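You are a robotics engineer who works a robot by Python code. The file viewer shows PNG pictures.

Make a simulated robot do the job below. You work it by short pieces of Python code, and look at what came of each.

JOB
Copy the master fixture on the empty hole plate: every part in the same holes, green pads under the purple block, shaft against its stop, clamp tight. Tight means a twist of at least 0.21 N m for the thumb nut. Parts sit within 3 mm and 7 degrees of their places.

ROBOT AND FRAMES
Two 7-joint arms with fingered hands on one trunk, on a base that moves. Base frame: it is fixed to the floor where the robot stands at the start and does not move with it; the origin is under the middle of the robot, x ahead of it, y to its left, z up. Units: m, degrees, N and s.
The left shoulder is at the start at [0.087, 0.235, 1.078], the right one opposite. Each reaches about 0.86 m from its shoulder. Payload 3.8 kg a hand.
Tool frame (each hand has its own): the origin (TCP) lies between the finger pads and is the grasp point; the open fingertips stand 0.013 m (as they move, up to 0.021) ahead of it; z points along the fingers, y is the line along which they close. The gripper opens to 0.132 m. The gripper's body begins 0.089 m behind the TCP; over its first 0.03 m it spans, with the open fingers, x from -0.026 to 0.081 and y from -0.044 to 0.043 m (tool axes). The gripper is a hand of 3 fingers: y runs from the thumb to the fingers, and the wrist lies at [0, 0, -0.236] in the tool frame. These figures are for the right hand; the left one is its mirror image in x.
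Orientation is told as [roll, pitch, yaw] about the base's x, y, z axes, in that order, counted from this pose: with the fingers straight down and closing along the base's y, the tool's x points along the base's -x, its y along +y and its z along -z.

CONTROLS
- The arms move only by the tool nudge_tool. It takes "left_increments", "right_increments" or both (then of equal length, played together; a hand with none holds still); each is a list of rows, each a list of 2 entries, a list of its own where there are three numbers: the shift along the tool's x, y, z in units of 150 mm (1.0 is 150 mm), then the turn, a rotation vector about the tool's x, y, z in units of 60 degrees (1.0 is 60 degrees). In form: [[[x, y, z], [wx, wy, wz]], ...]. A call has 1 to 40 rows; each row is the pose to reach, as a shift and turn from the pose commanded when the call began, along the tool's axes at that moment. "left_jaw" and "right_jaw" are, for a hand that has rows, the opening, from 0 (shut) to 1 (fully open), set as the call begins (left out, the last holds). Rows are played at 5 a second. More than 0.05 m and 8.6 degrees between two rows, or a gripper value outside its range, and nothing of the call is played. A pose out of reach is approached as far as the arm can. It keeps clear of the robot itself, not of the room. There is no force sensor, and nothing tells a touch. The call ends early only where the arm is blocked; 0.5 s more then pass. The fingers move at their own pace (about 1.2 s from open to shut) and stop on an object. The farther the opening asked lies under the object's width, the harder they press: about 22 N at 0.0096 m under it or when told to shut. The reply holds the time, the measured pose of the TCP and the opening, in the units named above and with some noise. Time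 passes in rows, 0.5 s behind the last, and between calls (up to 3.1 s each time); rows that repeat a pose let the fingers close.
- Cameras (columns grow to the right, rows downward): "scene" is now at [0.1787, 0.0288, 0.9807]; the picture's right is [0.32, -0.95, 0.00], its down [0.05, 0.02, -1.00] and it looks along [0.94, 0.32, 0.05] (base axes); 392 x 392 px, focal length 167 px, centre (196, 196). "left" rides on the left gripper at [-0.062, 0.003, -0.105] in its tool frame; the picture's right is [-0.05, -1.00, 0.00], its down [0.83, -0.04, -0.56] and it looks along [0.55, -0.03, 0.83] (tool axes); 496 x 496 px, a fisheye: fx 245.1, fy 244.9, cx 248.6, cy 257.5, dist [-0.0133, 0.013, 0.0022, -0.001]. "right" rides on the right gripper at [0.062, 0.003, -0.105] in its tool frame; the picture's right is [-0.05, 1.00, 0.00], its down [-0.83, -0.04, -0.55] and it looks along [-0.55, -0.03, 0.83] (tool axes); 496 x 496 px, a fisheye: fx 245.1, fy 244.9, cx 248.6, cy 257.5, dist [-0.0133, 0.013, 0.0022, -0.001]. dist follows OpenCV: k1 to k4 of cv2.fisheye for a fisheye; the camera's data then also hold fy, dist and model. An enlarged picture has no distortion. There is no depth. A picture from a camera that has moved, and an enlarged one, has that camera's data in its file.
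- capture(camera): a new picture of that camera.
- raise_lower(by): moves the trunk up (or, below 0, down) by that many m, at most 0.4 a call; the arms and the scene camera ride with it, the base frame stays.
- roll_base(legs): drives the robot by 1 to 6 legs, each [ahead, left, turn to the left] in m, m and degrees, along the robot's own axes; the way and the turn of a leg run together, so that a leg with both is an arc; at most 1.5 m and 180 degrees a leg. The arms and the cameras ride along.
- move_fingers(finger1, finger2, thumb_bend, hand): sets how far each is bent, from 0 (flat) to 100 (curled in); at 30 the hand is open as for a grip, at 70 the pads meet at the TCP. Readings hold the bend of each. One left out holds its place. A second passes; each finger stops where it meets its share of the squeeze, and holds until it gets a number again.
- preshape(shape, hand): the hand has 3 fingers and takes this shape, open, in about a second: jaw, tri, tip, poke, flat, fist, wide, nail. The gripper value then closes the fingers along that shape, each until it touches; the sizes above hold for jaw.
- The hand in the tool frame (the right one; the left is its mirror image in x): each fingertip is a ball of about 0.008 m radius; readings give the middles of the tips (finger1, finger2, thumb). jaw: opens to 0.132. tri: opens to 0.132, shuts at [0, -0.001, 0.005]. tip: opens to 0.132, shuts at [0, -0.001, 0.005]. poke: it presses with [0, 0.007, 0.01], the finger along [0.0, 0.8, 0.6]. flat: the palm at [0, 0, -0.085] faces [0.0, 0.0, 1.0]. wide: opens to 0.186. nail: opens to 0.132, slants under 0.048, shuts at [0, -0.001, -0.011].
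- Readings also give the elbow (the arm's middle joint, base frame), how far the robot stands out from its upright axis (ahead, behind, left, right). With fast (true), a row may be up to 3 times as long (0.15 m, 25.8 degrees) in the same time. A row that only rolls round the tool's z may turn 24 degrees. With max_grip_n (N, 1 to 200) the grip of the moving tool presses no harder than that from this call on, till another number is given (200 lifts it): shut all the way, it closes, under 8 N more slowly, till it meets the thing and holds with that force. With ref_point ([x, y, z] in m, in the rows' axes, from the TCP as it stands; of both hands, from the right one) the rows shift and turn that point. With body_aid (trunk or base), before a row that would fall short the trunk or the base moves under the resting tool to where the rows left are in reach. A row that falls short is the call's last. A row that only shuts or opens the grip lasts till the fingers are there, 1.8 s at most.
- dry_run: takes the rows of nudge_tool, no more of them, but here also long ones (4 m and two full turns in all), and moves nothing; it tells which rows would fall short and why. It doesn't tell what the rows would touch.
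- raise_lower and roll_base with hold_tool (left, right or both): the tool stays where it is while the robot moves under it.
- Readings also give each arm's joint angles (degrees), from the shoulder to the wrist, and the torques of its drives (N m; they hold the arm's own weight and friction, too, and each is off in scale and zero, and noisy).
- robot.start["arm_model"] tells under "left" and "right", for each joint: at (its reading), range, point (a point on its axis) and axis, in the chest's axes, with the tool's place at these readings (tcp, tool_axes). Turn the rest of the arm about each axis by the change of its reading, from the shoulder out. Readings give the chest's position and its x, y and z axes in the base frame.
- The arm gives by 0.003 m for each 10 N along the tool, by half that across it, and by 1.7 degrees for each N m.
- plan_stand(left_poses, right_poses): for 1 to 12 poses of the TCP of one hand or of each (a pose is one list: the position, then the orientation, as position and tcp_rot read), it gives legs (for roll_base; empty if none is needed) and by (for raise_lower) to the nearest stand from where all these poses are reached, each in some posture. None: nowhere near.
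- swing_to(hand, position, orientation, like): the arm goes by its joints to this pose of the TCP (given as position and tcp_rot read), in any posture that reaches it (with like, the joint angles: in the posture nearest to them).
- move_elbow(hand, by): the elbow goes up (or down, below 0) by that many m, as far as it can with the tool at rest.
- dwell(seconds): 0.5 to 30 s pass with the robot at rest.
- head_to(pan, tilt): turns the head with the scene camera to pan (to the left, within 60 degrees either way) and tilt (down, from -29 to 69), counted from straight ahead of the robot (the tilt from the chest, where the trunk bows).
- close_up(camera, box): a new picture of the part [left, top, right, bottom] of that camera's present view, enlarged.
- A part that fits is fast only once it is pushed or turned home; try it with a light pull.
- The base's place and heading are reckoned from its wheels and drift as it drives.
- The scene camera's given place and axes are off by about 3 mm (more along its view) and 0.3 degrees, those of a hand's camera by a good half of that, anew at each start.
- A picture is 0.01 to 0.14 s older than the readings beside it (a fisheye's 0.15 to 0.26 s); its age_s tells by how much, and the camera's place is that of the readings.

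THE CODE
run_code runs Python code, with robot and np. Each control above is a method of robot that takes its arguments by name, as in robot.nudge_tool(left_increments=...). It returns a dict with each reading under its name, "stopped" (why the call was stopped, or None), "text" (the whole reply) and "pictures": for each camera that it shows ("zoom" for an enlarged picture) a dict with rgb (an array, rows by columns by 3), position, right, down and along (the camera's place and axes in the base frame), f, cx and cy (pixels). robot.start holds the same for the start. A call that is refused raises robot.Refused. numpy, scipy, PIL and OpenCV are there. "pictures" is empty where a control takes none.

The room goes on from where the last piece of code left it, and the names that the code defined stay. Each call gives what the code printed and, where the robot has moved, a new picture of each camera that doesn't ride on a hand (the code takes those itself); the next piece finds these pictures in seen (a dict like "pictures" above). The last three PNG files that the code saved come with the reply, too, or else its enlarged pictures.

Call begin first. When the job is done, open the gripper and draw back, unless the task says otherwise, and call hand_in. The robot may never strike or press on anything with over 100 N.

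Request:
begin()

```text
The code runs in /workdir/runs/start0.
time_s: 0.0
left_position: [0.4396, 0.4222, 1.0657]
left_tcp_rot: [0.1, 0.0, 0.0]
left_opening: 0.1318
left_shape: jaw
left_bend: [30.0, 30.0, 30.0]
left_fingertips: [[-0.0122, 0.074, 0.0044], [0.0126, 0.0743, 0.0063], [0.0009, -0.075, 0.004]]
left_joint angles: [103.9, 100.0, -46.3, 96.9, -71.6, 115.2, -60.5]
left_joint torques: [8.78, 4.77, 5.99, -1.02, 0.09, -0.04, 0.07]
left_elbow: [0.1945, 0.5267, 1.1675]
right_position: [0.4296, -0.0926, 1.1144]
right_tcp_rot: [0.0, -0.1, 0.0]
right_opening: 0.1321
right_shape: jaw
right_bend: [30.0, 30.0, 30.0]
right_fingertips: [[0.012, 0.0735, 0.0049], [-0.0113, 0.0736, 0.0047], [0.0, -0.075, 0.0044]]
right_joint angles: [131.6, 55.3, -55.7, 97.4, 116.3, -115.2, -8.8]
right_joint torques: [13.05, 2.97, 4.79, -1.83, 0.08, 0.14, 0.02]
right_elbow: [0.3621, -0.3471, 1.2109]
trunk travel left (down, up): [-0.375, 0.107]
robot x, y, heading: [0.0015, -0.0014, 0.1]
stands out: [0.526, 0.28, 0.595, 0.42]
chest position: [0.0407, 0.0003, 1.0737]
chest axes: [[0.8929, 0.0, -0.4503], [0.0, 1.0, 0.0], [0.4503, 0.0, 0.8929]]
head pan, tilt: [19.0, -2.9]
at 0 s; pictures: scene
```

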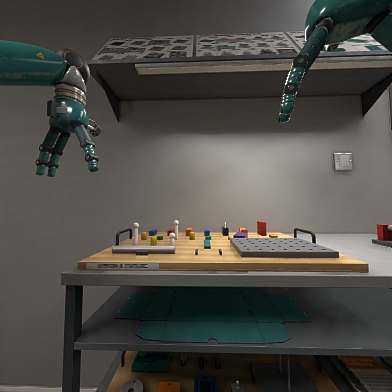

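```python
from PIL import Image
import cv2, json
print(robot.start.keys())
print(robot.start['arm_model'])
def save(p,name):
    Image.fromarray(np.asarray(p['rgb']).astype(np.uint8)).save(name)
r=robot.close_up(camera='scene',box=[70,170,230,330]); save(r['pictures']['zoom'],'a.png')
print({k:v for k,v in r['pictures']['zoom'].items() if k!='rgb'}, r['pictures']['zoom']['rgb'].shape)
r=robot.close_up(camera='scene',box=[220,160,392,332]); save(r['pictures']['zoom'],'b.png')
r=robot.capture(camera='left'); save(r['pictures']['left'],'c.png')
print(r['text'])
```

```text
dict_keys(['stopped', 'text', 'time_s', 'left_position', 'left_tcp_rot', 'left_opening', 'left_shape', 'left_bend', 'left_fingertips', 'left_joint angles', 'left_joint torques', 'left_elbow', 'right_position', 'right_tcp_rot', 'right_opening', 'right_shape', 'right_bend', 'right_fingertips', 'right_joint angles', 'right_joint torques', 'right_elbow', 'trunk travel left (down, up)', 'robot x, y, heading', 'stands out', 'chest position', 'chest axes', 'head pan, tilt', 'pictures', 'arm_model'])
{'left': {'at': [103.92, 100.0, -46.3, 96.88, -71.59, 115.16, -60.45], 'range': [[-66.0, 170.0], [-23.0, 147.0], [-147.0, 147.0], [2.0, 144.0], [-164.0, 164.0], [-115.0, 115.0], [-172.0, 172.0]], 'point': [[0.02, 0.1739, 0.0], [0.0398, 0.2354, 0.0242], [0.0516, 0.3262, 0.0553], [0.0947, 0.5282, 0.151], [0.1488, 0.5121, 0.2332], [0.2524, 0.4219, 0.3818], [0.2772, 0.4219, 0.3327]], 'axis': [[0.0, -0.9553, -0.2955], [-0.2405, -0.2868, 0.9273], [-0.1215, -0.9389, -0.322], [0.8392, 0.076, -0.5385], [-0.5117, 0.4458, -0.7345], [0.4398, 0.8703, 0.2218], [-0.4505, 0.0001, 0.8928]], 'slides': [False, False, False, False, False, False, False], 'tcp': [0.3589, 0.4219, 0.1708], 'tool_axes': [[-0.8928, -0.0007, -0.4505], [-0.0005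, 1.0, -0.0004], [0.4505, -0.0001, -0.8928]]}, 'right': {'at': [131.6, 55.34, -55.71, 97.4, 116.27, -115.17, -8.8], 'range': [[-66.0, 170.0], [-23.0, 147.0], [-147.0, 147.0], [2.0, 144.0], [-164.0, 164.0], [-115.0, 115.0], [-172.0, 172.0]], 'point': [[0.02, -0.1739, 0.0], [0.0353, -0.2329, 0.0324], [0.0921, -0.275, 0.0983], [0.2251, -0.3484, 0.2679], [0.2359, -0.2728, 0.332], [0.2221, -0.0918, 0.4214], [0.2469, -0.0918, 0.3724]], 'axis': [[0.0, -0.9553, 0.2955], [0.6639, -0.221, -0.7144], [0.5881, -0.4359, 0.6813], [-0.8088, -0.3089, 0.5004], [-0.0682, 0.8944, 0.442], [0.8818, -0.1532, 0.4461], [0.4514, -0.0001, -0.8923]], 'slides': [False, False, False, False, False, False, False], 'tcp': [0.3288, -0.0918, 0.2105], 'tool_axes': [[-0.8923, 0.0002, -0.4514], [0.0002, 1.0, 0.0], [0.4514, -0.0001, -0.8923]]}}
{'position': array([0.1787, 0.0288, 0.9807]), 'right': array([ 0.3249, -0.9457,  0.    ]), 'down': array([ 0.0476,  0.0164, -0.9987]), 'along': array([0.9445, 0.3245, 0.0503]), 'f': 410.2, 'cx': 308.7, 'cy': 63.7, 'age_s': 0.044} (392, 392, 3)
taken
at 0 s; pictures: a.png, b.png, c.png
```

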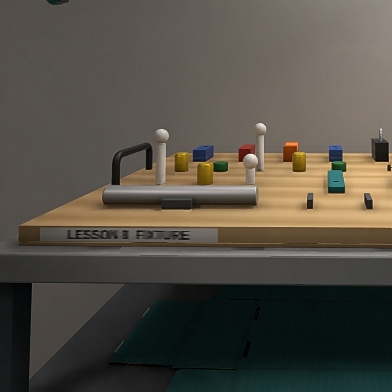

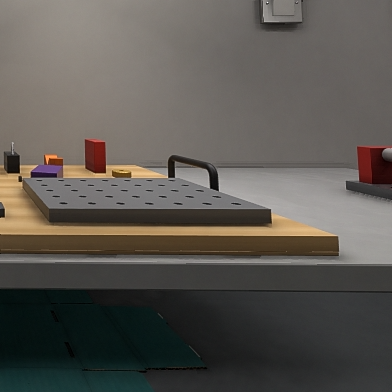

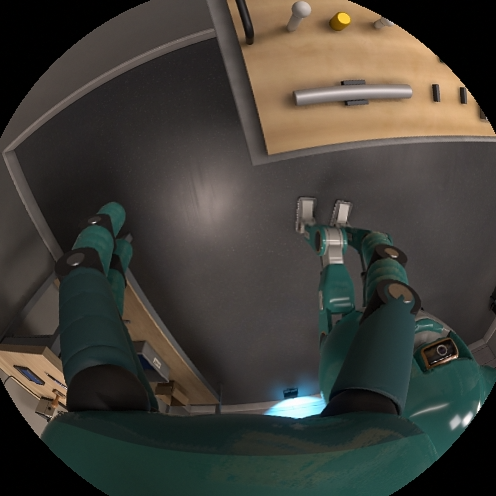

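```python
r=robot.capture(camera='right'); save(r['pictures']['right'],'a.png')
print({k:v for k,v in r['pictures']['right'].items() if k!='rgb'})
r=robot.head_to(pan=-10,tilt=20)
print(r['text'])
```

```text
{'position': array([ 0.3681, -0.0895,  1.2197]), 'right': array([5.260e-02, 9.986e-01, 4.000e-04]), 'down': array([ 0.8305, -0.044 ,  0.5552]), 'along': array([ 0.5545, -0.0289, -0.8317]), 'f': 245.1, 'cx': 248.6, 'cy': 257.5, 'fy': 244.9, 'dist': array([-0.0133,  0.013 ,  0.0022, -0.001 ]), 'model': 'fisheye', 'age_s': 0.217}
time_s: 1.3
left_position: [0.4396, 0.4222, 1.0657]
left_tcp_rot: [0.1, 0.0, 0.0]
left_opening: 0.1318
left_shape: jaw
left_bend: [30.0, 30.0, 30.0]
left_fingertips: [[-0.0122, 0.074, 0.0044], [0.0126, 0.0743, 0.0063], [0.0009, -0.075, 0.004]]
left_joint angles: [103.9, 100.0, -46.3, 96.9, -71.6, 115.2, -60.5]
left_joint torques: [8.84, 5.03, 5.84, -1.05, 0.07, -0.1, 0.07]
left_elbow: [0.1945, 0.5267, 1.1675]
right_position: [0.4296, -0.0926, 1.1144]
right_tcp_rot: [0.0, -0.1, 0.0]
right_opening: 0.1321
right_shape: jaw
right_bend: [30.0, 30.0, 30.0]
right_fingertips: [[0.012, 0.0735, 0.0049], [-0.0113, 0.0736, 0.0047], [0.0, -0.075, 0.0044]]
right_joint angles: [131.6, 55.3, -55.7, 97.4, 116.3, -115.2, -8.8]
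right_joint torques: [13.37, 2.72, 5.1, -1.22, -0.01, 0.13, 0.1]
right_elbow: [0.3621, -0.3471, 1.2109]
trunk travel left (down, up): [-0.375, 0.107]
robot x, y, heading: [0.0015, -0.0014, 0.1]
stands out: [0.526, 0.28, 0.595, 0.42]
chest position: [0.0407, 0.0003, 1.0737]
chest axes: [[0.8929, 0.0, -0.4503], [0.0, 1.0, 0.0], [0.4503, 0.0, 0.8929]]
head pan, tilt: [-10.1, 19.9]
at 1 s; pictures: scene, a.png
```

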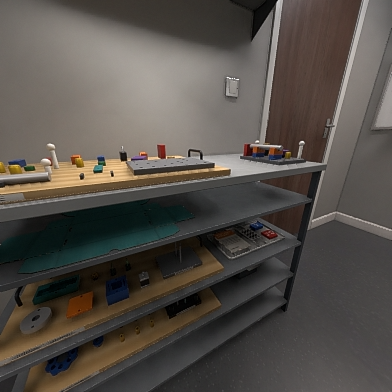

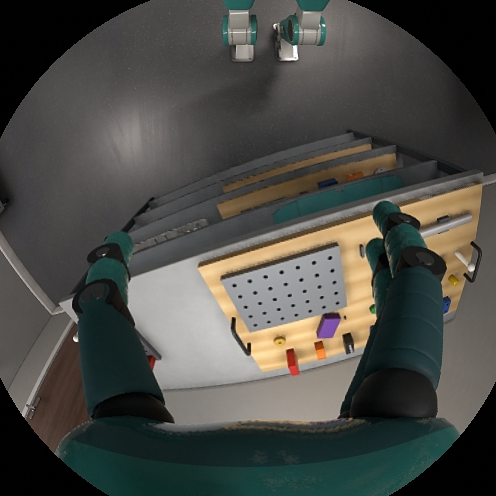

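```python
from scipy.spatial.transform import Rotation as Rot
def ray(p,u,v):
    x=(u-p['cx'])/p['f']; y=(v-p['cy'])/p.get('fy',p['f'])
    if p.get('model')=='fisheye':
        td=np.hypot(x,y); k=p['dist']; t=td
        for _ in range(10):
            t=td/(1+k[0]*t**2+k[1]*t**4+k[2]*t**6+k[3]*t**8)
        s=np.sin(t)/td if td>1e-9 else 1
        d=np.array([x*s,y*s,np.cos(t)])
    else: d=np.array([x,y,1.0])
    d=d[0]*np.array(p['right'])+d[1]*np.array(p['down'])+d[2]*np.array(p['along'])
    return d/np.linalg.norm(d)
def proj(p,P):
    P=np.asarray(P,float); q=P-np.array(p['position'])
    x=q@np.array(p['right']); y=q@np.array(p['down']); z=q@np.array(p['along'])
    if p.get('model')=='fisheye':
        r=np.hypot(x,y); t=np.arctan2(r,z); k=p['dist']
        td=t*(1+k[0]*t**2+k[1]*t**4+k[2]*t**6+k[3]*t**8)
        s=td/np.maximum(r,1e-12)
        return np.stack([p['cx']+p['f']*x*s,p['cy']+p['fy']*y*s],-1)
    return np.stack([p['cx']+p['f']*x/z,p['cy']+p.get('fy',p['f'])*y/z],-1)
def onz(p,u,v,z):
    d=ray(p,u,v); o=np.array(p['position']); return o+d*(z-o[2])/d[2]
def tri(obs):
    A=np.zeros((3,3)); b=np.zeros(3)
    for p,u,v in obs:
        d=ray(p,u,v); M=np.eye(3)-np.outer(d,d); A+=M; b+=M@np.array(p['position'])
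    X=np.linalg.solve(A,b)
    res=[np.linalg.norm(np.cross(X-np.array(p['position']),ray(p,u,v))) for p,u,v in obs]
    return X,np.round(res,4)
def zoom(cam,box):
    return robot.close_up(camera=cam,box=[float(b) for b in box])['pictures']['zoom']
def up(p,name,s=2):
    im=Image.fromarray(np.asarray(p['rgb']).astype(np.uint8)); im.resize((int(im.width*s),int(im.height*s)),Image.LANCZOS).save(name)
z1=zoom('scene',[238,115,312,189]); up(z1,'a.png')
z2=zoom('right',[190,200,390,400]); up(z2,'b.png')
print({k:v for k,v in z2.items() if k!='rgb'},z2['rgb'].shape)
```

```text
{'position': array([ 0.3681, -0.0895,  1.2197]), 'right': array([5.260e-02, 9.986e-01, 4.000e-04]), 'down': array([ 0.8305, -0.044 ,  0.5552]), 'along': array([ 0.5545, -0.0289, -0.8317]), 'f': 479.2, 'cx': 133.0, 'cy': 130.1, 'age_s': 0.226} (496, 496, 3)
at 1 s; pictures: a.png, b.png
```

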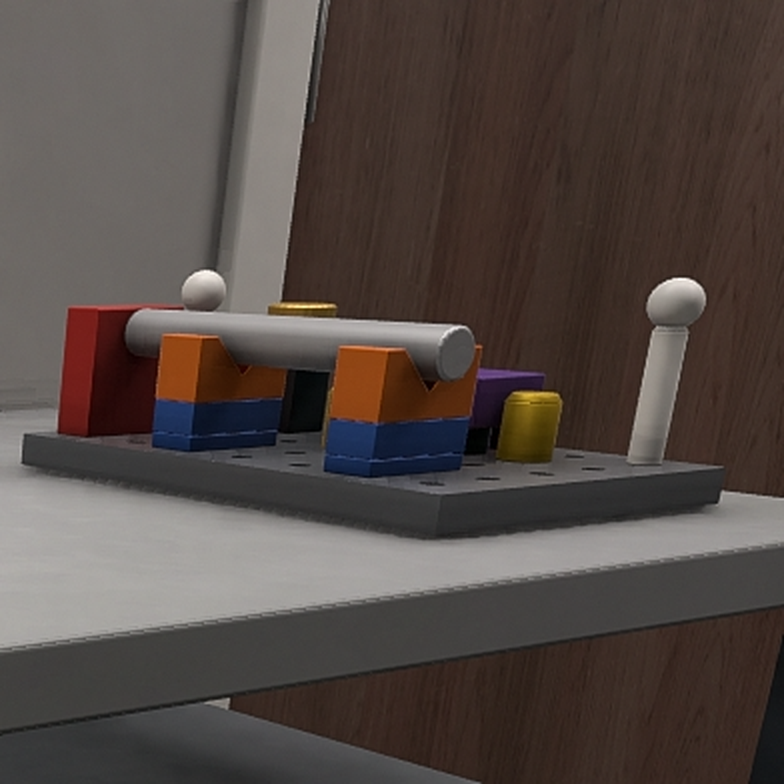

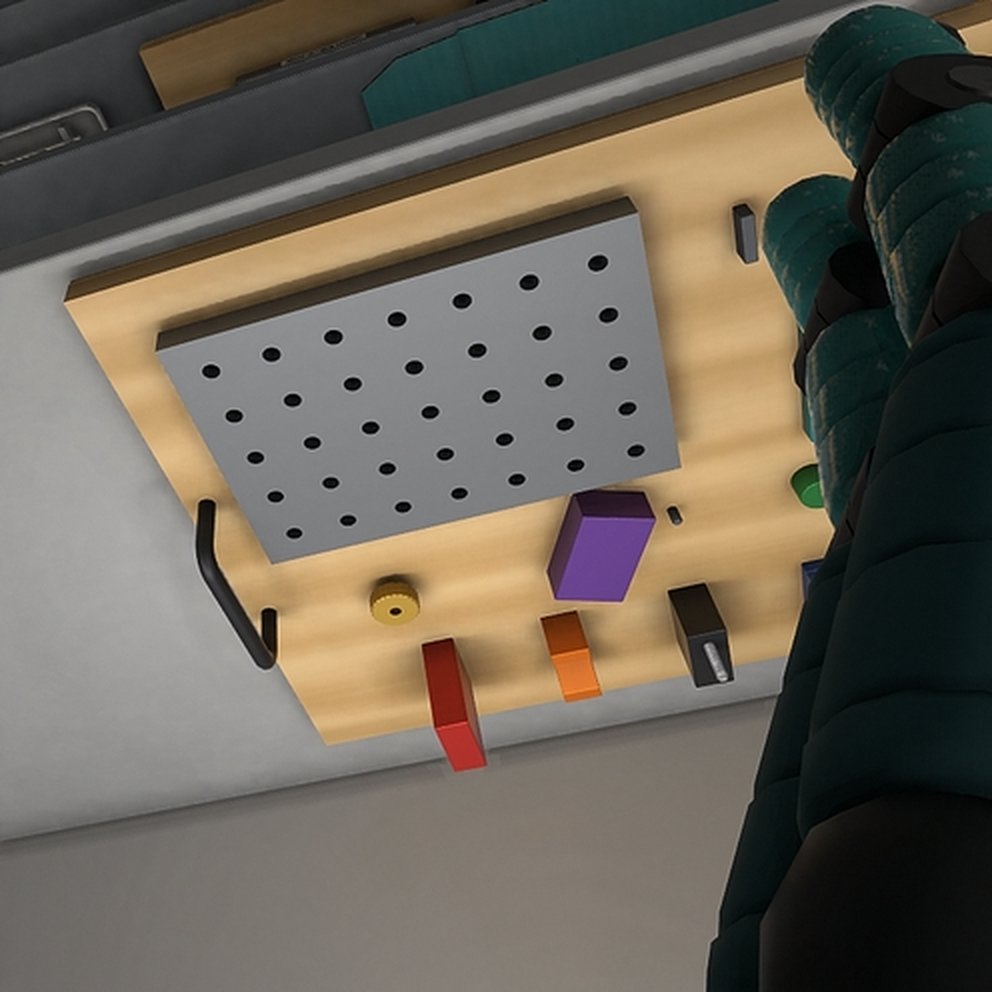

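```python
z3=zoom('scene',[115,110,225,220]); up(z3,'a.png',2.5)
```

```text
at 1 s; pictures: a.png
```

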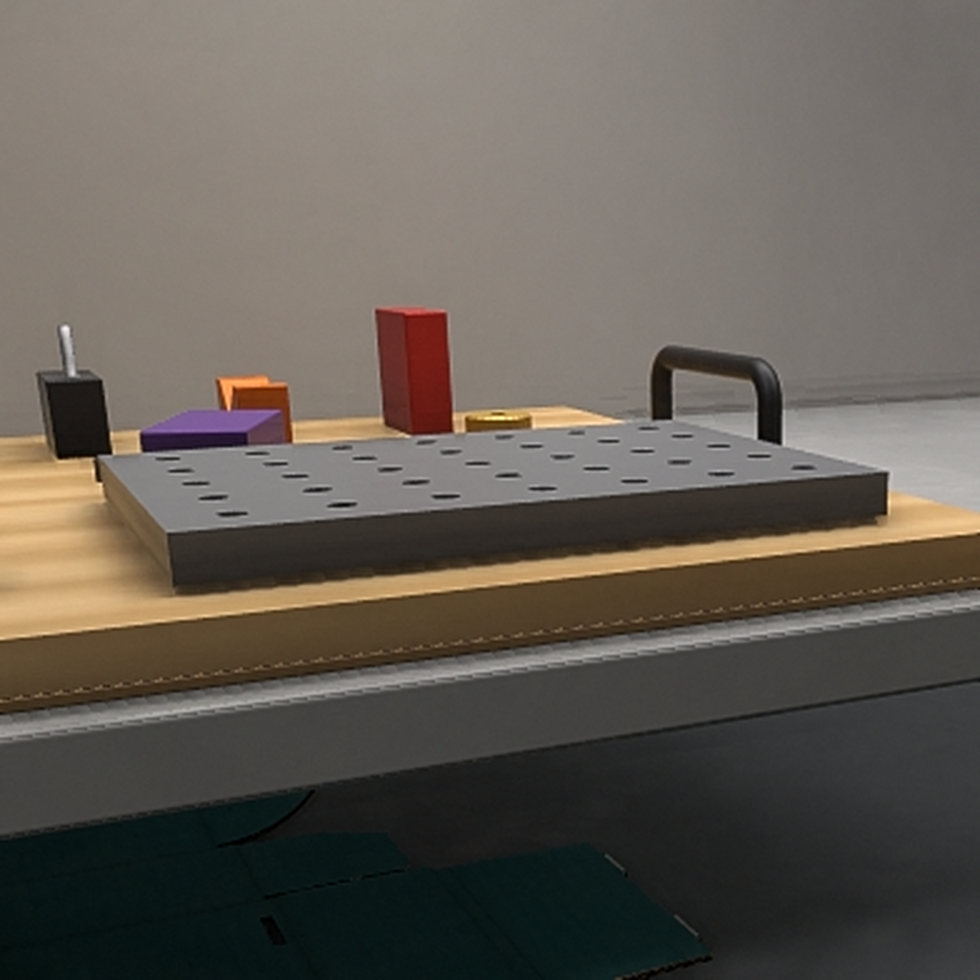

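```python
for n,a,b in [('NL',(637,212),(169,533)),('NR',(157,349),(888,472)),('FL',(680,467),(98,456)),('FR',(272,563),(681,420)),('hNL',(598,263),(232,513)),('hNR',(211,372),(803,467)),('hFL',(636,451),(168,458)),('stud',(722,678),(65,326))]:
    print(n,tri([(z2,a[0]/2,a[1]/2),(z3,b[0]/2.5,b[1]/2.5)]))
for uv in [(437,495),(22,435),(722,466)]:
    print(onz(z1,uv[0]/2,uv[1]/2,0.86-0.018))
```

```text
NL (array([0.58494101, 0.05680093, 0.87009209]), array([0.0001, 0.0001]))
NR (array([ 0.64880513, -0.15374475,  0.87012149]), array([0.0015, 0.0015]))
FL (array([0.74150571, 0.10512422, 0.86848236]), array([0.0006, 0.0006]))
FR (array([ 0.80479019, -0.10904937,  0.86900142]), array([0., 0.]))
hNL (array([0.61031197, 0.0441417 , 0.87022237]), array([0.0002, 0.0002]))
hNR (array([ 0.66422565, -0.1296215 ,  0.86999967]), array([0.0016, 0.0016]))
hFL (array([0.72796063, 0.07990102, 0.86919651]), array([0.0003, 0.0003]))
stud (array([0.8717405 , 0.13955926, 0.90454654]), array([0.0006, 0.0006]))
[ 0.81163181 -0.47514465  0.842     ]
[ 1.02839621 -0.40033926  0.842     ]
[ 0.86665234 -0.65062198  0.842     ]
at 1 s; pictures: none, as the robot has not moved
```

```python
R0=np.diag([-1.,1,-1])
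def Rof(rpy): return Rot.from_euler('xyz',rpy,degrees=True).as_matrix()@R0
def rpyof(R): return Rot.from_matrix(R@R0.T).as_euler('xyz',degrees=True)
S={'last':r}
cmd={}
def meas(h,r=None):
    r=r or S['last']; return np.array(r[h+'_position'],float),Rof(r[h+'_tcp_rot'])
def sync(r=None):
    if r is not None: S['last']=r
    for h in('left','right'): cmd[h]=meas(h)
def brief(h=None):
    r=S['last']
    for hh in ([h] if h else ['left','right']):
        print(hh,r[hh+'_position'],r[hh+'_tcp_rot'],'open',r[hh+'_opening'],'q',r[hh+'_joint angles'],'elb',r[hh+'_elbow'])
    print('base',r['robot x, y, heading'],'chest',r['chest position'],'t',r['time_s'],'stopped',r['stopped'])
sync(r)
TH=17.2
def Rz(a): return Rot.from_euler('z',a,degrees=True).as_matrix()
def T2B(p): return Rz(TH)@np.asarray(p,float)
def B2T(p): return Rz(TH).T@np.asarray(p,float)
r=robot.roll_base(legs=[[0,0,17.1],[0.10,-0.45,0]]); sync(r); print(r['text'])
```

```text
time_s: 6.8
left_position: [0.5182, 0.1451, 1.0639]
left_tcp_rot: [0.0, 0.0, 17.2]
left_opening: 0.1318
left_shape: jaw
left_bend: [30.0, 30.0, 30.0]
left_fingertips: [[-0.0122, 0.074, 0.0044], [0.0126, 0.0743, 0.0063], [0.0009, -0.075, 0.004]]
left_joint angles: [103.9, 100.0, -46.3, 96.9, -71.6, 115.2, -60.4]
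left_joint torques: [8.29, 5.09, 5.92, -1.04, 0.13, -0.19, 0.03]
left_elbow: [0.2532, 0.1676, 1.167]
right_position: [0.6598, -0.3482, 1.1145]
right_tcp_rot: [0.1, -0.2, 17.2]
right_opening: 0.1321
right_shape: jaw
right_bend: [30.0, 30.0, 30.0]
right_fingertips: [[0.012, 0.0735, 0.0049], [-0.0113, 0.0736, 0.0047], [0.0, -0.075, 0.0044]]
right_joint angles: [131.6, 55.3, -55.7, 97.4, 116.3, -115.2, -8.8]
right_joint torques: [13.44, 2.65, 4.84, -1.79, -0.01, -0.01, 0.06]
right_elbow: [0.6752, -0.6144, 1.2112]
trunk travel left (down, up): [-0.375, 0.107]
robot x, y, heading: [0.2218, -0.3886, 17.4]
stands out: [0.526, 0.28, 0.596, 0.419]
chest position: [0.2622, -0.3752, 1.0745]
chest axes: [[0.853, 0.264, -0.4503], [-0.2959, 0.9552, -0.0006], [0.43, 0.1338, 0.8929]]
head pan, tilt: [-10.1, 19.9]
at 7 s; pictures: scene
```

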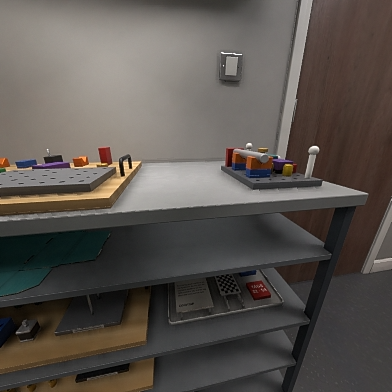

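```python
def rows_to(p0,R0_,wps,step=0.04,astep=7.5,hold=0):
    rows=[];pc,Rc=p0,R0_
    for (p,R) in wps:
        p=np.asarray(p,float)
        rv=Rot.from_matrix(Rc.T@R).as_rotvec()
        n=max(1,int(np.ceil(max(np.linalg.norm(p-pc)/step,np.degrees(np.linalg.norm(rv))/astep)-1e-9)))
        for i in range(1,n+1):
            pi=pc+(p-pc)*i/n; Ri=Rc@Rot.from_rotvec(rv*i/n).as_matrix()
            rows.append((pi,Ri))
        pc,Rc=p,R
    rows+= [rows[-1]]*hold
    return rows
def enc(p0,R0_,rows):
    return [[(R0_.T@(p-p0)/0.15).tolist(),(np.degrees(Rot.from_matrix(R0_.T@R).as_rotvec())/60).tolist()] for p,R in rows]
def path(h,wps,step=0.04,astep=7.5,hold=0,jaw=None,quiet=False,**kw):
    rows=rows_to(*cmd[h],wps,step,astep,hold)
    r=None
    while rows:
        ch=rows[:40]; rows=rows[40:]
        a={h+'_increments':enc(*cmd[h],ch)}
        if jaw is not None: a[h+'_jaw']=float(jaw)
        r=robot.nudge_tool(**a,**kw); S['last']=r
        cmd[h]=(ch[-1][0].copy(),ch[-1][1].copy())
        pm,Rm=meas(h)
        e=pm-cmd[h][0]; ea=np.degrees(Rot.from_matrix(Rm@cmd[h][1].T).as_rotvec())
        if r['stopped'] or np.linalg.norm(e)>0.008:
            print('!!',r['stopped'],'err',e.round(4),ea.round(1)); print(r['text'][:600]); 
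            if r['stopped']:
                cmd[h]=(pm,Rm); return r
    if not quiet: print(h,'T',B2T(pm).round(4),'err mm',(B2T(e)*1000).round(1),'deg',B2T(ea).round(1),'open',r[h+'_opening'])
    return r
def RT(yaw=0,pitch=0,roll=0):
    # orientation in the table frame
    return Rz(TH)@Rof([roll,pitch,yaw])
def go(h,pT,R=None,**kw):
    return path(h,[(T2B(pT),cmd[h][1] if R is None else R)],**kw)
def dry(h,pT,R):
    rows=rows_to(*cmd[h],[(T2B(pT),R)],0.1,20)
    return robot.dry_run(**{h+'_increments':enc(*cmd[h],rows)})['text']
def cap(cam):
    return robot.capture(camera=cam)['pictures'][cam]
sc=seen['scene']
for uv in [(249,181),(221,168),(322,181)]: print(B2T(onz(sc,*uv,0.854)))
print(B2T(cmd['right'][0]))
print(dry('right',[0.62,-0.74,1.06],RT()))
```

```text
[ 0.60184457 -0.62200425  0.854     ]
[ 0.75487636 -0.6106689   0.854     ]
[ 0.57538056 -0.77318188  0.854     ]
[ 0.52732712 -0.5277361   1.1145    ]
every row is in reach
right fingertips at the last pose, as now bent (base frame): [[0.779, -0.457, 1.055], [0.802, -0.45, 1.055], [0.835, -0.596, 1.056]]
at 7 s; pictures: scene
```

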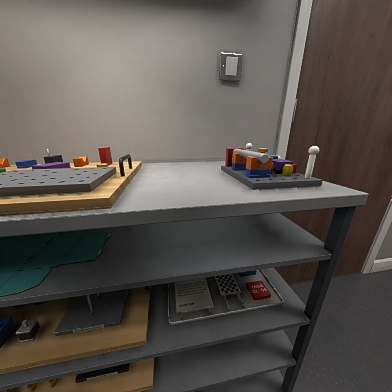

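```python
go('right',[0.66,-0.72,1.04],RT()); brief('right')
p=cap('right'); up(p,'a.png',2)
```

```text
right T [ 0.6593 -0.725   1.0435] err mm [-0.7 -5.   3.5] deg [ 0.1 -0.1  0. ] open 0.1321
right [0.8442, -0.4976, 1.0435] [0.1, -0.1, 17.2] open 0.1321 q [125.1, 73.1, -73.2, 79.7, 104.7, -106.4, -52.7] elb [0.6588, -0.7143, 1.1887]
base [0.2219, -0.3888, 17.4] chest [0.2618, -0.3762, 1.0765] t 8.8 stopped None
at 9 s; pictures: scene, a.png
```

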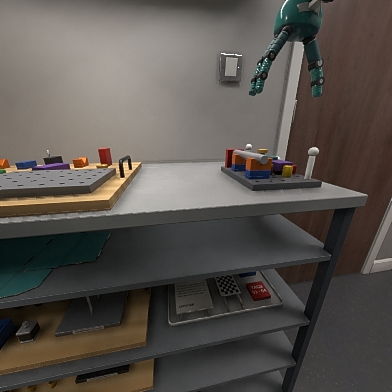

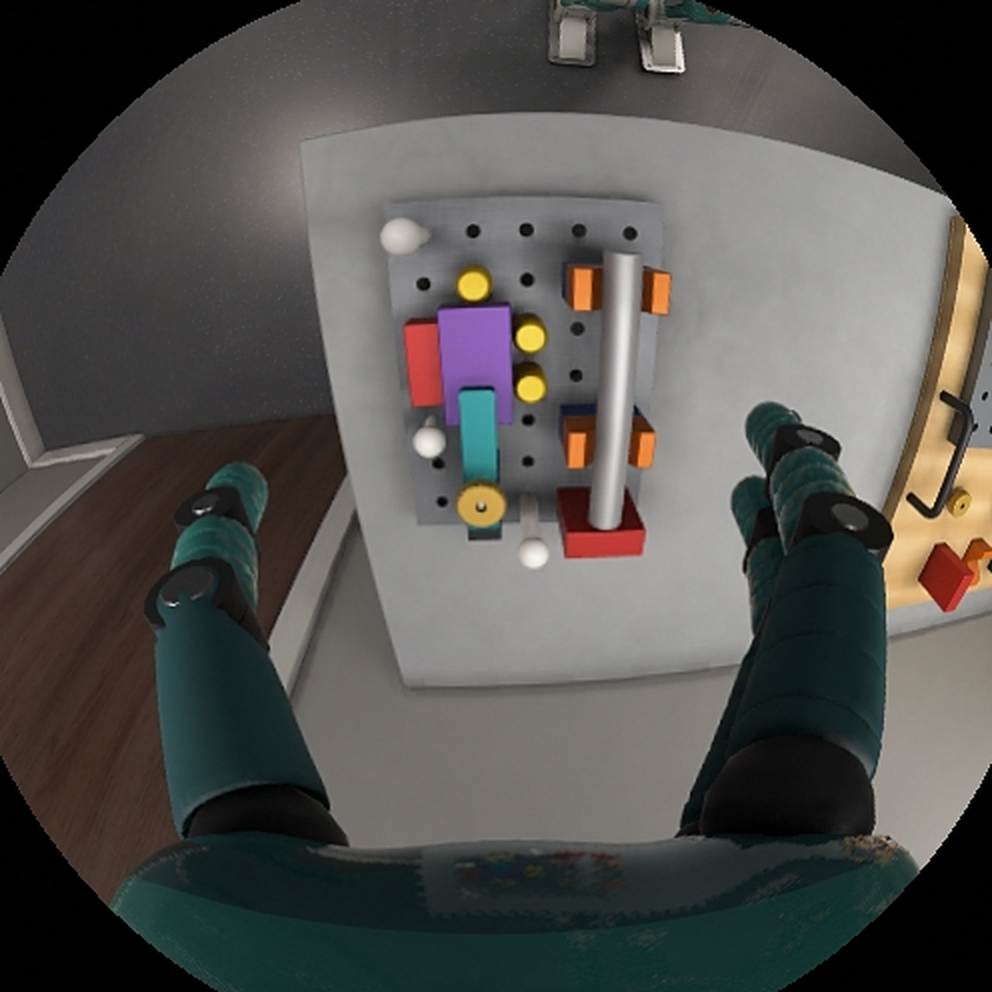

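```python
r=robot.dwell(seconds=1); S['last']=r; brief('right'); print(B2T(meas('right')[0]))
m1=zoom('right',[170,90,360,290]); up(m1,'a.png',2.2)
m1a=zoom('right',[185,125,285,225]); up(m1a,'b.png',2)
m1b=zoom('right',[205,195,305,295]); up(m1b,'c.png',2)
```

```text
right [0.8445, -0.4977, 1.0436] [0.1, -0.2, 17.2] open 0.1321 q [125.2, 73.1, -73.2, 79.7, 104.7, -106.4, -52.7] elb [0.6563, -0.7122, 1.1887]
base [0.2219, -0.3888, 17.4] chest [0.2621, -0.3763, 1.0765] t 9.8 stopped None
[ 0.65955868 -0.72516749  1.0436    ]
at 10 s; pictures: scene, a.png, b.png, c.png
```

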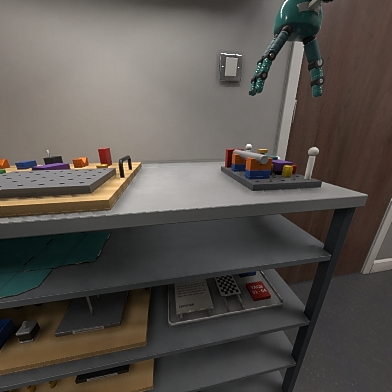

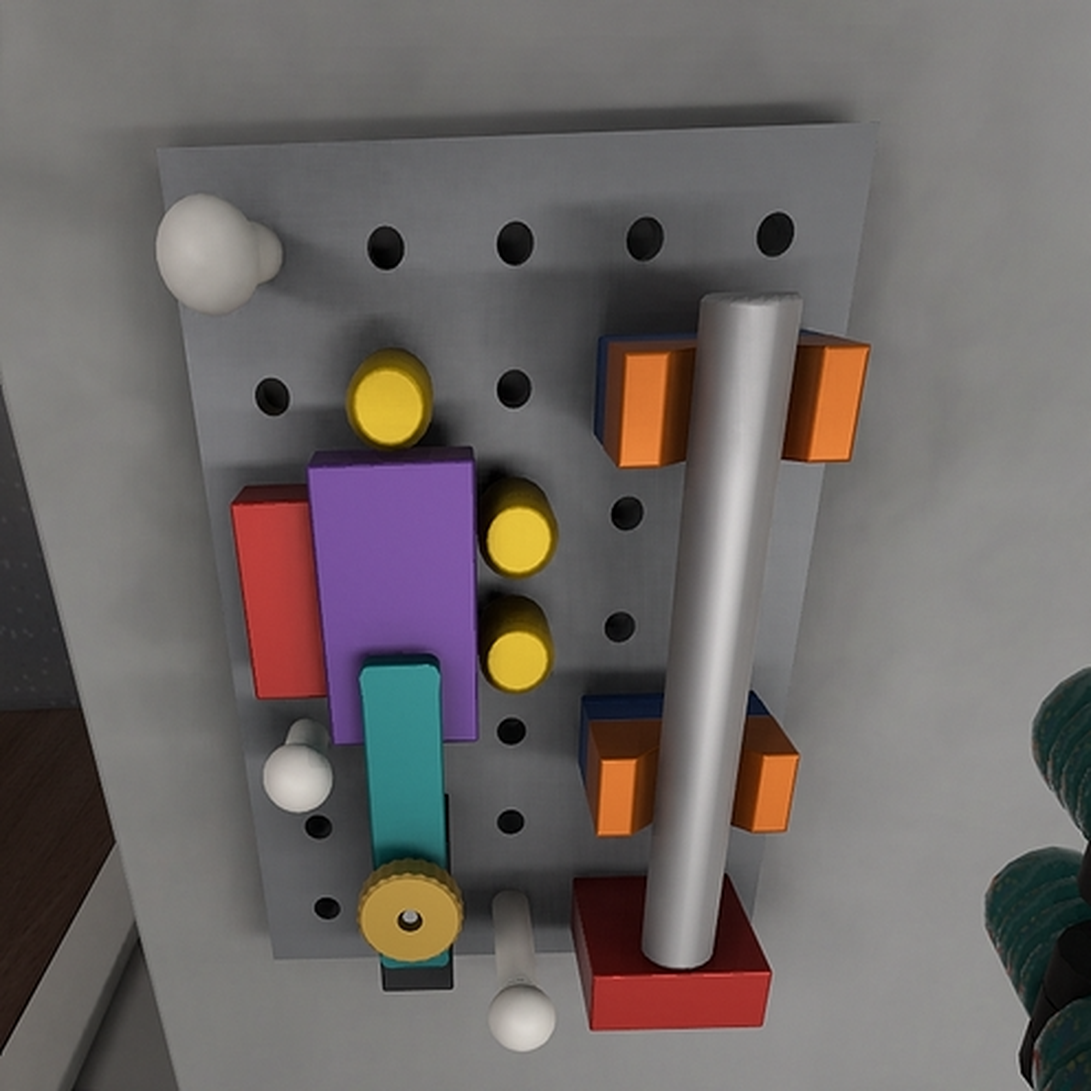

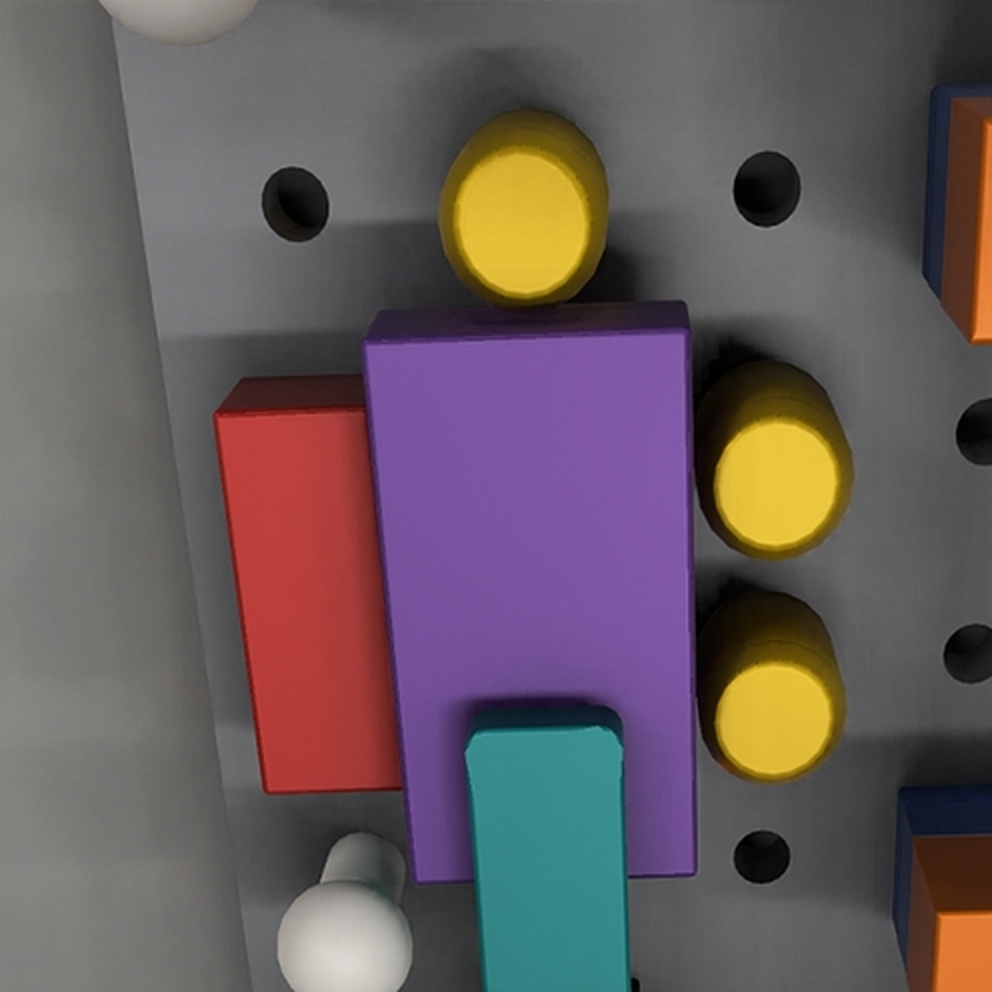

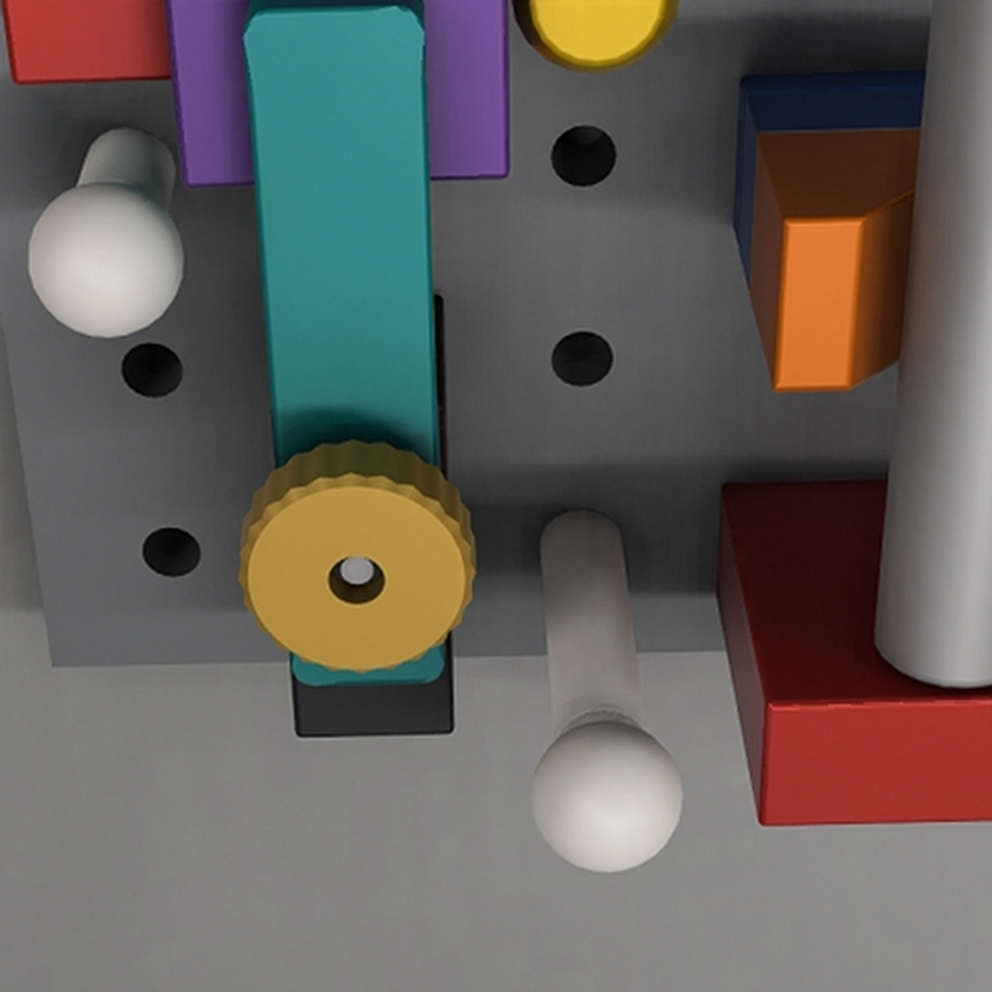

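```python
s1=zoom('scene',[250,135,320,205]); up(s1,'a.png',2.5)
go('right',[0.70,-0.86,0.99],RT()); brief('right')
p=cap('right'); up(p,'b.png',2)
```

```text
right T [ 0.7026 -0.8628  0.9886] err mm [ 2.6 -2.8 -1.4] deg [ 0.2 -0.1  0. ] open 0.1321
right [0.9263, -0.6165, 0.9886] [0.2, -0.1, 17.2] open 0.1321 q [117.8, 75.6, -75.9, 59.0, 98.4, -101.8, -79.0] elb [0.6541, -0.7284, 1.16]
base [0.222, -0.3888, 17.4] chest [0.2625, -0.3762, 1.0753] t 11.0 stopped None
at 11 s; pictures: scene, a.png, b.png
```

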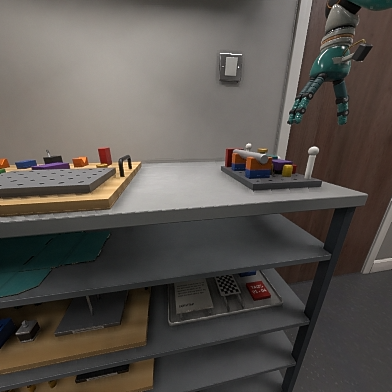

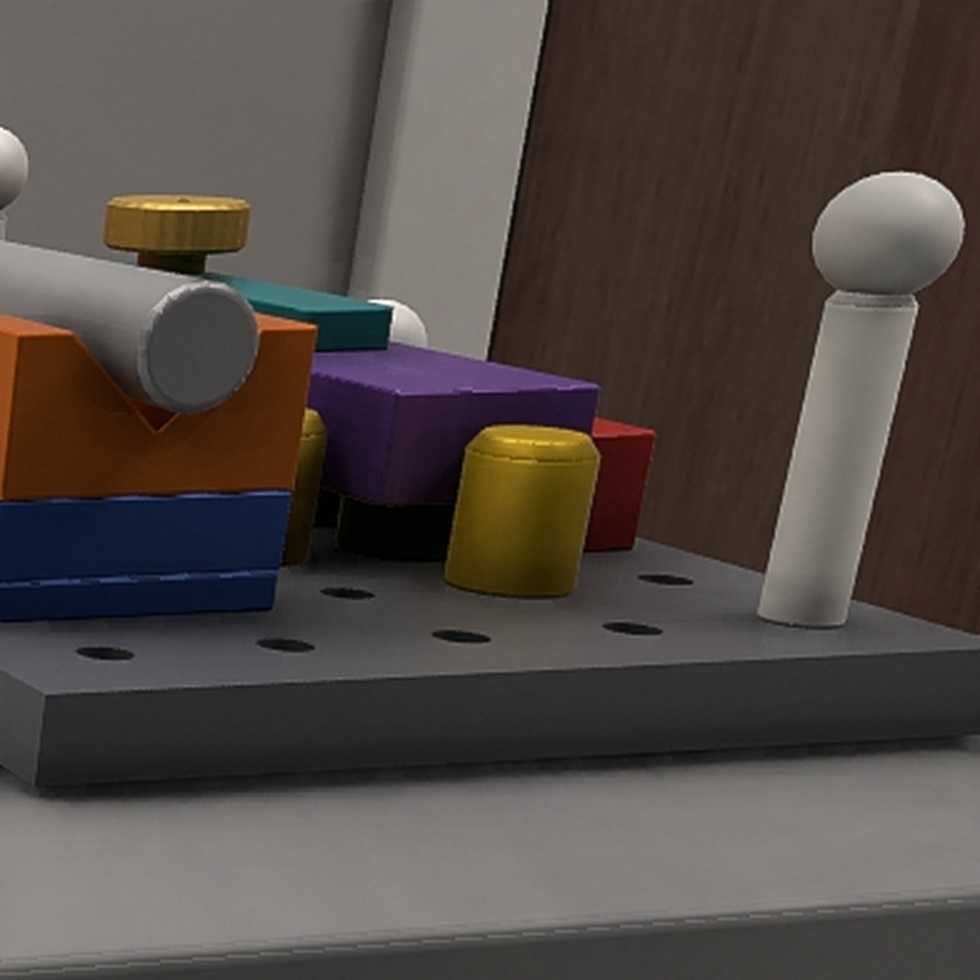

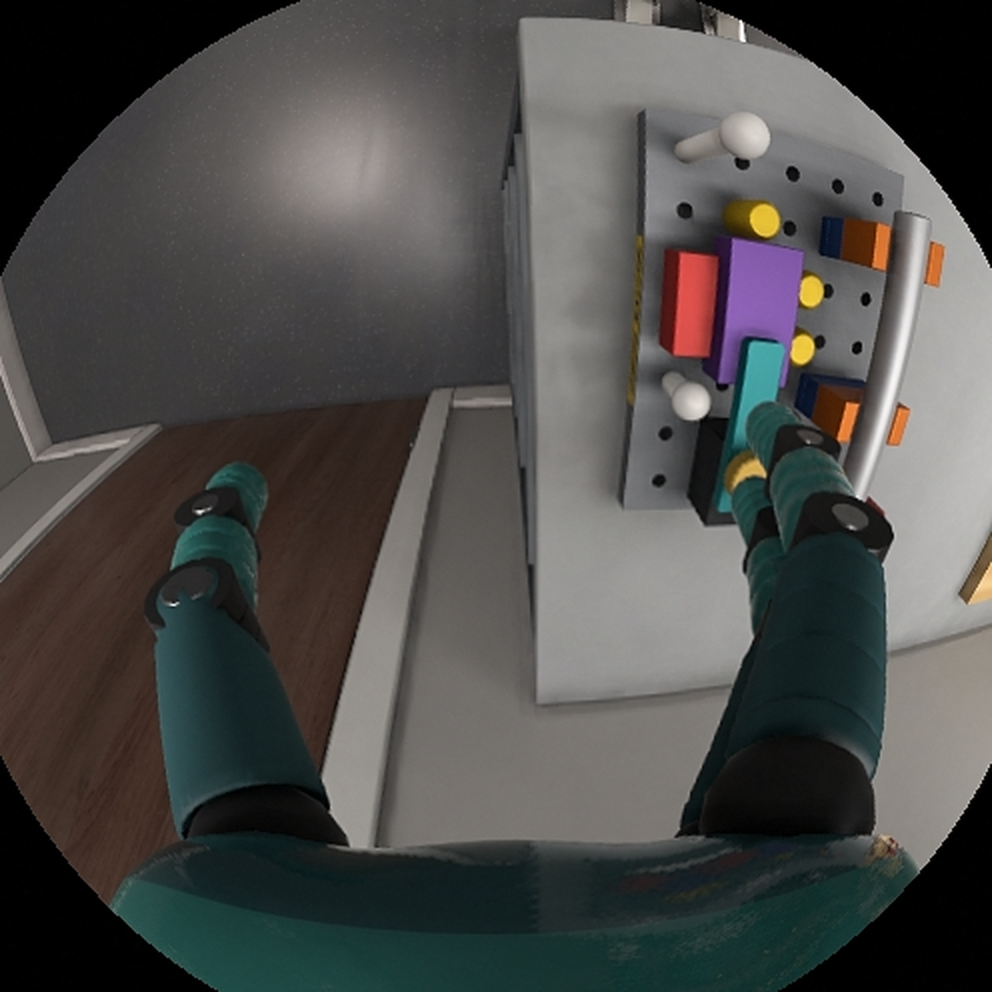

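```python
m2=zoom('right',[290,40,490,270]); up(m2,'a.png',2.2)
m2a=zoom('right',[300,110,400,210]); up(m2a,'b.png',2)
print(m2['rgb'].shape)
```

```text
(496, 496, 3)
at 11 s; pictures: a.png, b.png
```

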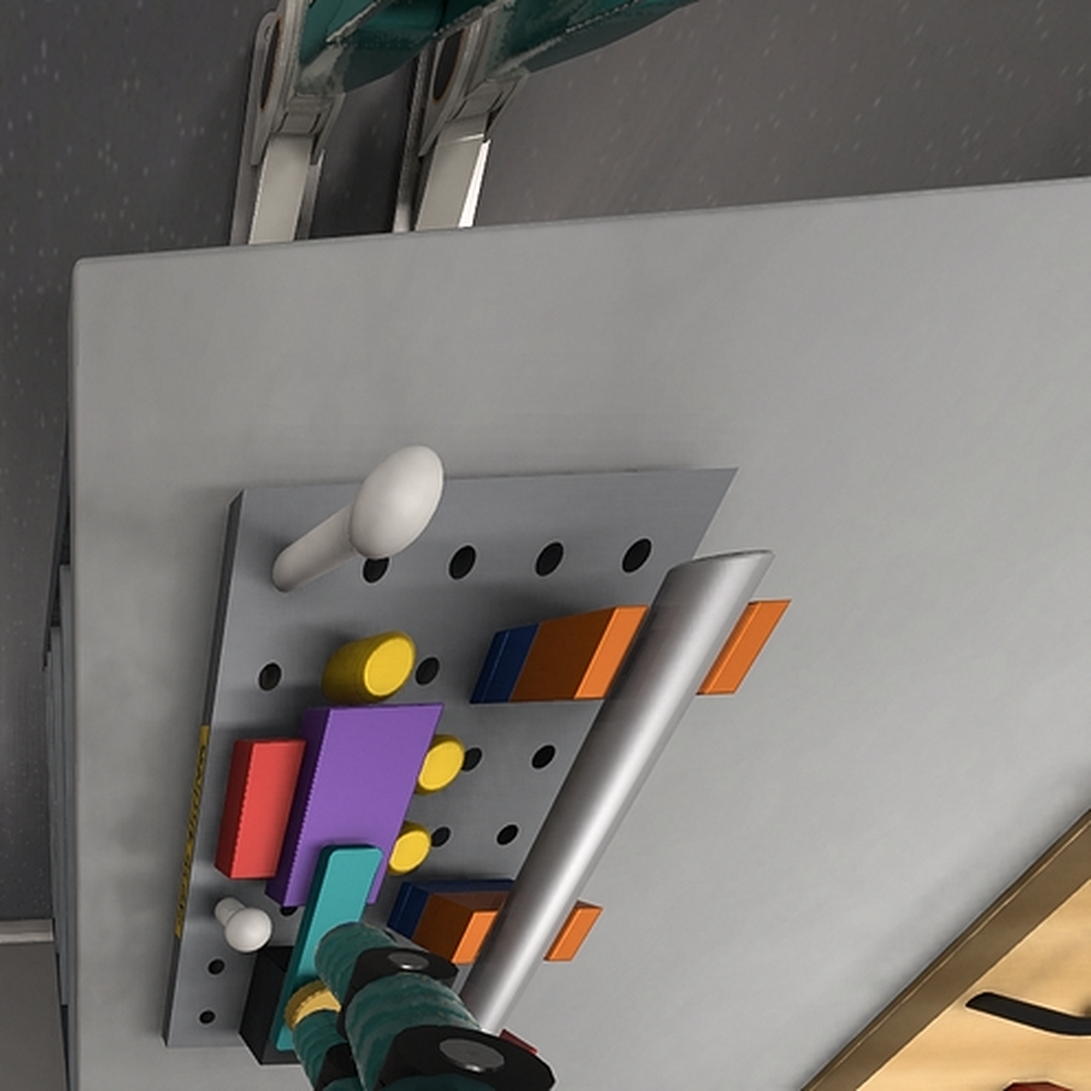

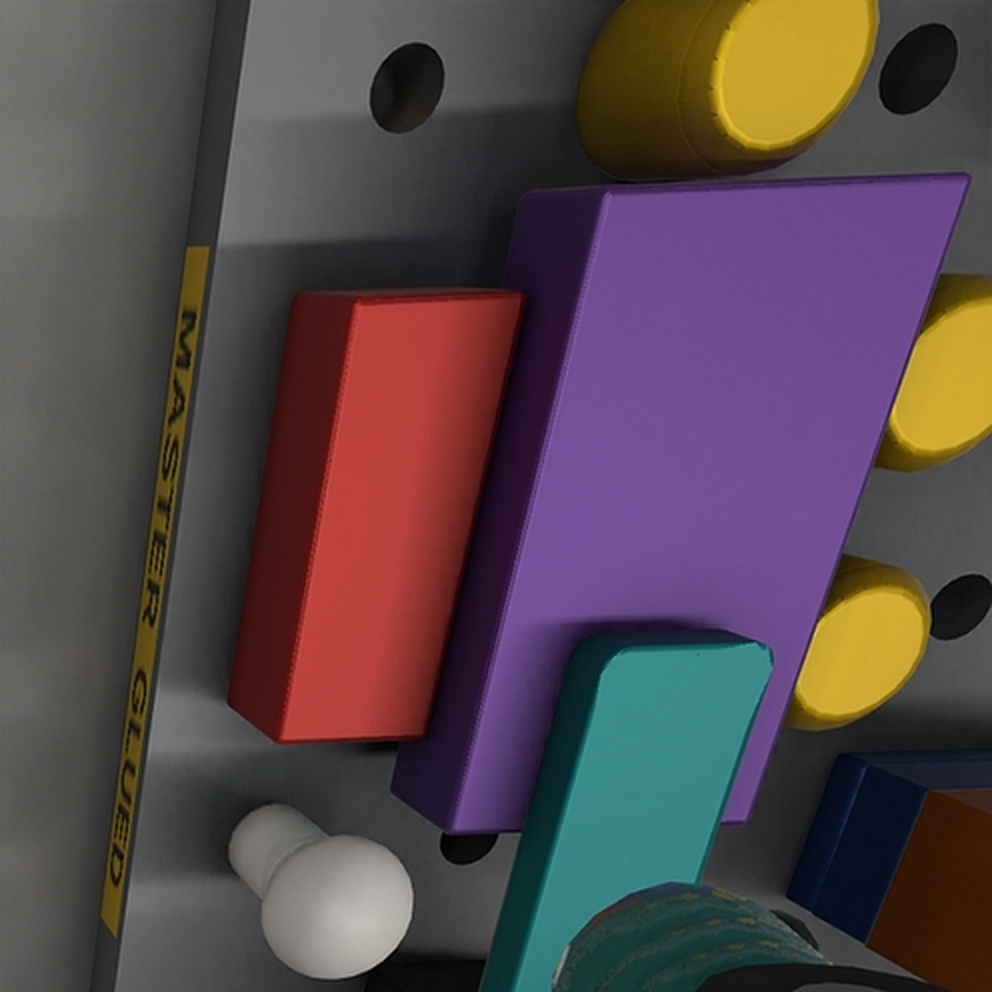

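```python
from scipy.optimize import least_squares
def refit(p,pts,uvs):
    # camera pose in the frame of pts (PnP), started from a guess in p
    def mk(x):
        R=Rot.from_rotvec(x[3:]).as_matrix(); q=dict(p)
        q['position']=np.array(p['position'])+x[:3]
        for k in('right','down','along'): q[k]=R@np.array(p[k])
        return q
    s=least_squares(lambda x:(proj(mk(x),pts)-uvs).ravel(),np.zeros(6))
    return mk(s.x),np.sqrt(np.mean(s.fun**2)),s.x
def xform(p,R,t):
    # express camera in frame with axes R (columns) and origin t
    q=dict(p); q['position']=R.T@(np.array(p['position'])-t)
    for k in('right','down','along'): q[k]=R.T@np.array(p[k])
    return q
h1={(0,1):(386,247),(0,2):(514,243),(0,3):(645,238),(0,4):(775,233),(1,0):(272,396),(1,2):(514,388),(2,3):(627,513),(3,3):(620,627),(4,2):(511,731),(5,0):(318,826),(5,2):(510,822),(6,0):(327,908)}
h2={(0,2):(462,563),(0,3):(549,559),(0,4):(637,555),(1,0):(269,677),(1,2):(427,671),(2,4):(543,757),(3,4):(507,834),(5,0):(216,967),(6,0):(207,1017)}
hs={(0,4):(105,653),(0,3):(286,645),(0,2):(461,636),(0,1):(633,628),(1,2):(348,593),(1,0):(665,580)}
def res(x):
    R=Rz(x[3]); out=[]
    for p,h,s in((m1,h1,2.2),(m2,h2,2.2),(s1,hs,2.5)):
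        pts=np.array([[i*x[4],j*x[4],0] for i,j in h])@R.T+x[:3]
        out.append((proj(p,pts)-np.array(list(h.values()))/s).ravel()*(0.2 if p is s1 else 1))
    return np.concatenate(out)
s=least_squares(res,[0.8,-0.55,0.854,17,0.03]); print(s.x,np.sqrt(np.mean(s.fun**2)))
Rm,tm=Rz(s.x[3]),s.x[:3]
M={}
for n,p,h,sc_ in(('m1',m1,h1,2.2),('m2',m2,h2,2.2),('s1',s1,hs,2.5)):
    q,e,x=refit(xform(p,Rm,tm),np.array([[i*.03,j*.03,0] for i,j in h]),np.array(list(h.values()))/sc_); M[n]=q; print(n,e,x.round(4))
def t2(a,b,c=None):
    o=[]
    if a: o.append((M['m1'],a[0]/2.2,a[1]/2.2))
    if b: o.append((M['m2'],b[0]/2.2,b[1]/2.2))
    if c: o.append((M['s1'],c[0]/2.5,c[1]/2.5))
    X,e=tri(o); return (X*1000).round(1),e*1000
print('purple near j0',t2((308,468),(330,708)))
print('purple near j2',t2((473,461),(444,704)))
print('purple far j0',t2((333,744),(282,907)))
print('purple far j2',t2((478,741),(378,903)))
print('fence near out',t2((232,503),(252,742)))
print('fence far out',t2((257,698),(231,879)))
print('yellow1',t2((389,404),(389,665)))
print('yellow2',t2((519,538),(441,764)))
print('yellow3',t2((518,657),(409,847)))
print('ball tall',t2((210,254),(396,502)))
print('ball short',t2((298,777),(248,930)))
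print('orange near in',t2((623,352),(616,607)))
print('orange near out',t2((869,345),(790,601)))
print('orange far in',t2((600,759),(470,911)))
print('orange far out',t2((799,755),(602,906)))
print('strap tip',t2((400,668),(356,848)))
```

```text
[ 0.79789594 -0.55582472  0.84893154 15.92600862  0.03097698] 1.3463970800605916
m1 0.13800681024733094 [ 0.002   0.0012 -0.0097 -0.0088  0.0045 -0.0006]
m2 0.10859264508115171 [-0.003   0.0026 -0.0085  0.0033 -0.001  -0.0033]
s1 0.16088490116253748 [-0.0052 -0.0003 -0.0066  0.0024 -0.0084 -0.0064]
purple near j0 (array([41.2, 11.2, 31. ]), array([0.6, 0.6]))
purple near j2 (array([41. , 49.3, 31.9]), array([0.2, 0.2]))
purple far j0 (array([109.4,  11.2,  31.3]), array([0.1, 0.1]))
purple far j2 (array([108.5,  49.7,  33.6]), array([0.2, 0.2]))
fence near out (array([50.6, -9.6, 20.1]), array([0.4, 0.4]))
fence far out (array([99.5, -9.2, 22.7]), array([0.1, 0.1]))
yellow1 (array([29.5, 30.4, 25.4]), array([0.3, 0.3]))
yellow2 (array([59.5, 60.3, 25.7]), array([0.3, 0.3]))
yellow3 (array([88.9, 60.4, 24.9]), array([0.5, 0.5]))
ball tall (array([-0.4,  0.6, 60.1]), array([0.5, 0.5]))
ball short (array([120.2,   0.3,  28.1]), array([0.1, 0.1]))
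orange near in (array([19.2, 80.1, 46. ]), array([0.2, 0.2]))
orange near out (array([ 19.4, 130.1,  46. ]), array([0.1, 0.1]))
orange far in (array([109.7,  80.5,  43.9]), array([0.4, 0.4]))
orange far out (array([108.9, 130.1,  45.8]), array([0.5, 0.5]))
strap tip (array([85.9, 30.4, 38.8]), array([0.9, 0.9]))
at 11 s; pictures: none, as the robot has not moved
```

```python
print(dry('right',[0.70,-0.93,0.95],RT(yaw=60)))
print(dry('right',[0.70,-0.90,0.95],RT(yaw=80,pitch=0)))
```

```text
every row is in reach
right fingertips at the last pose, as now bent (base frame): [[0.87, -0.678, 0.945], [0.875, -0.654, 0.945], [1.018, -0.699, 0.946]]
every row is in reach
right fingertips at the last pose, as now bent (base frame): [[0.864, -0.675, 0.945], [0.861, -0.651, 0.945], [1.01, -0.645, 0.946]]
at 11 s; pictures: scene
```

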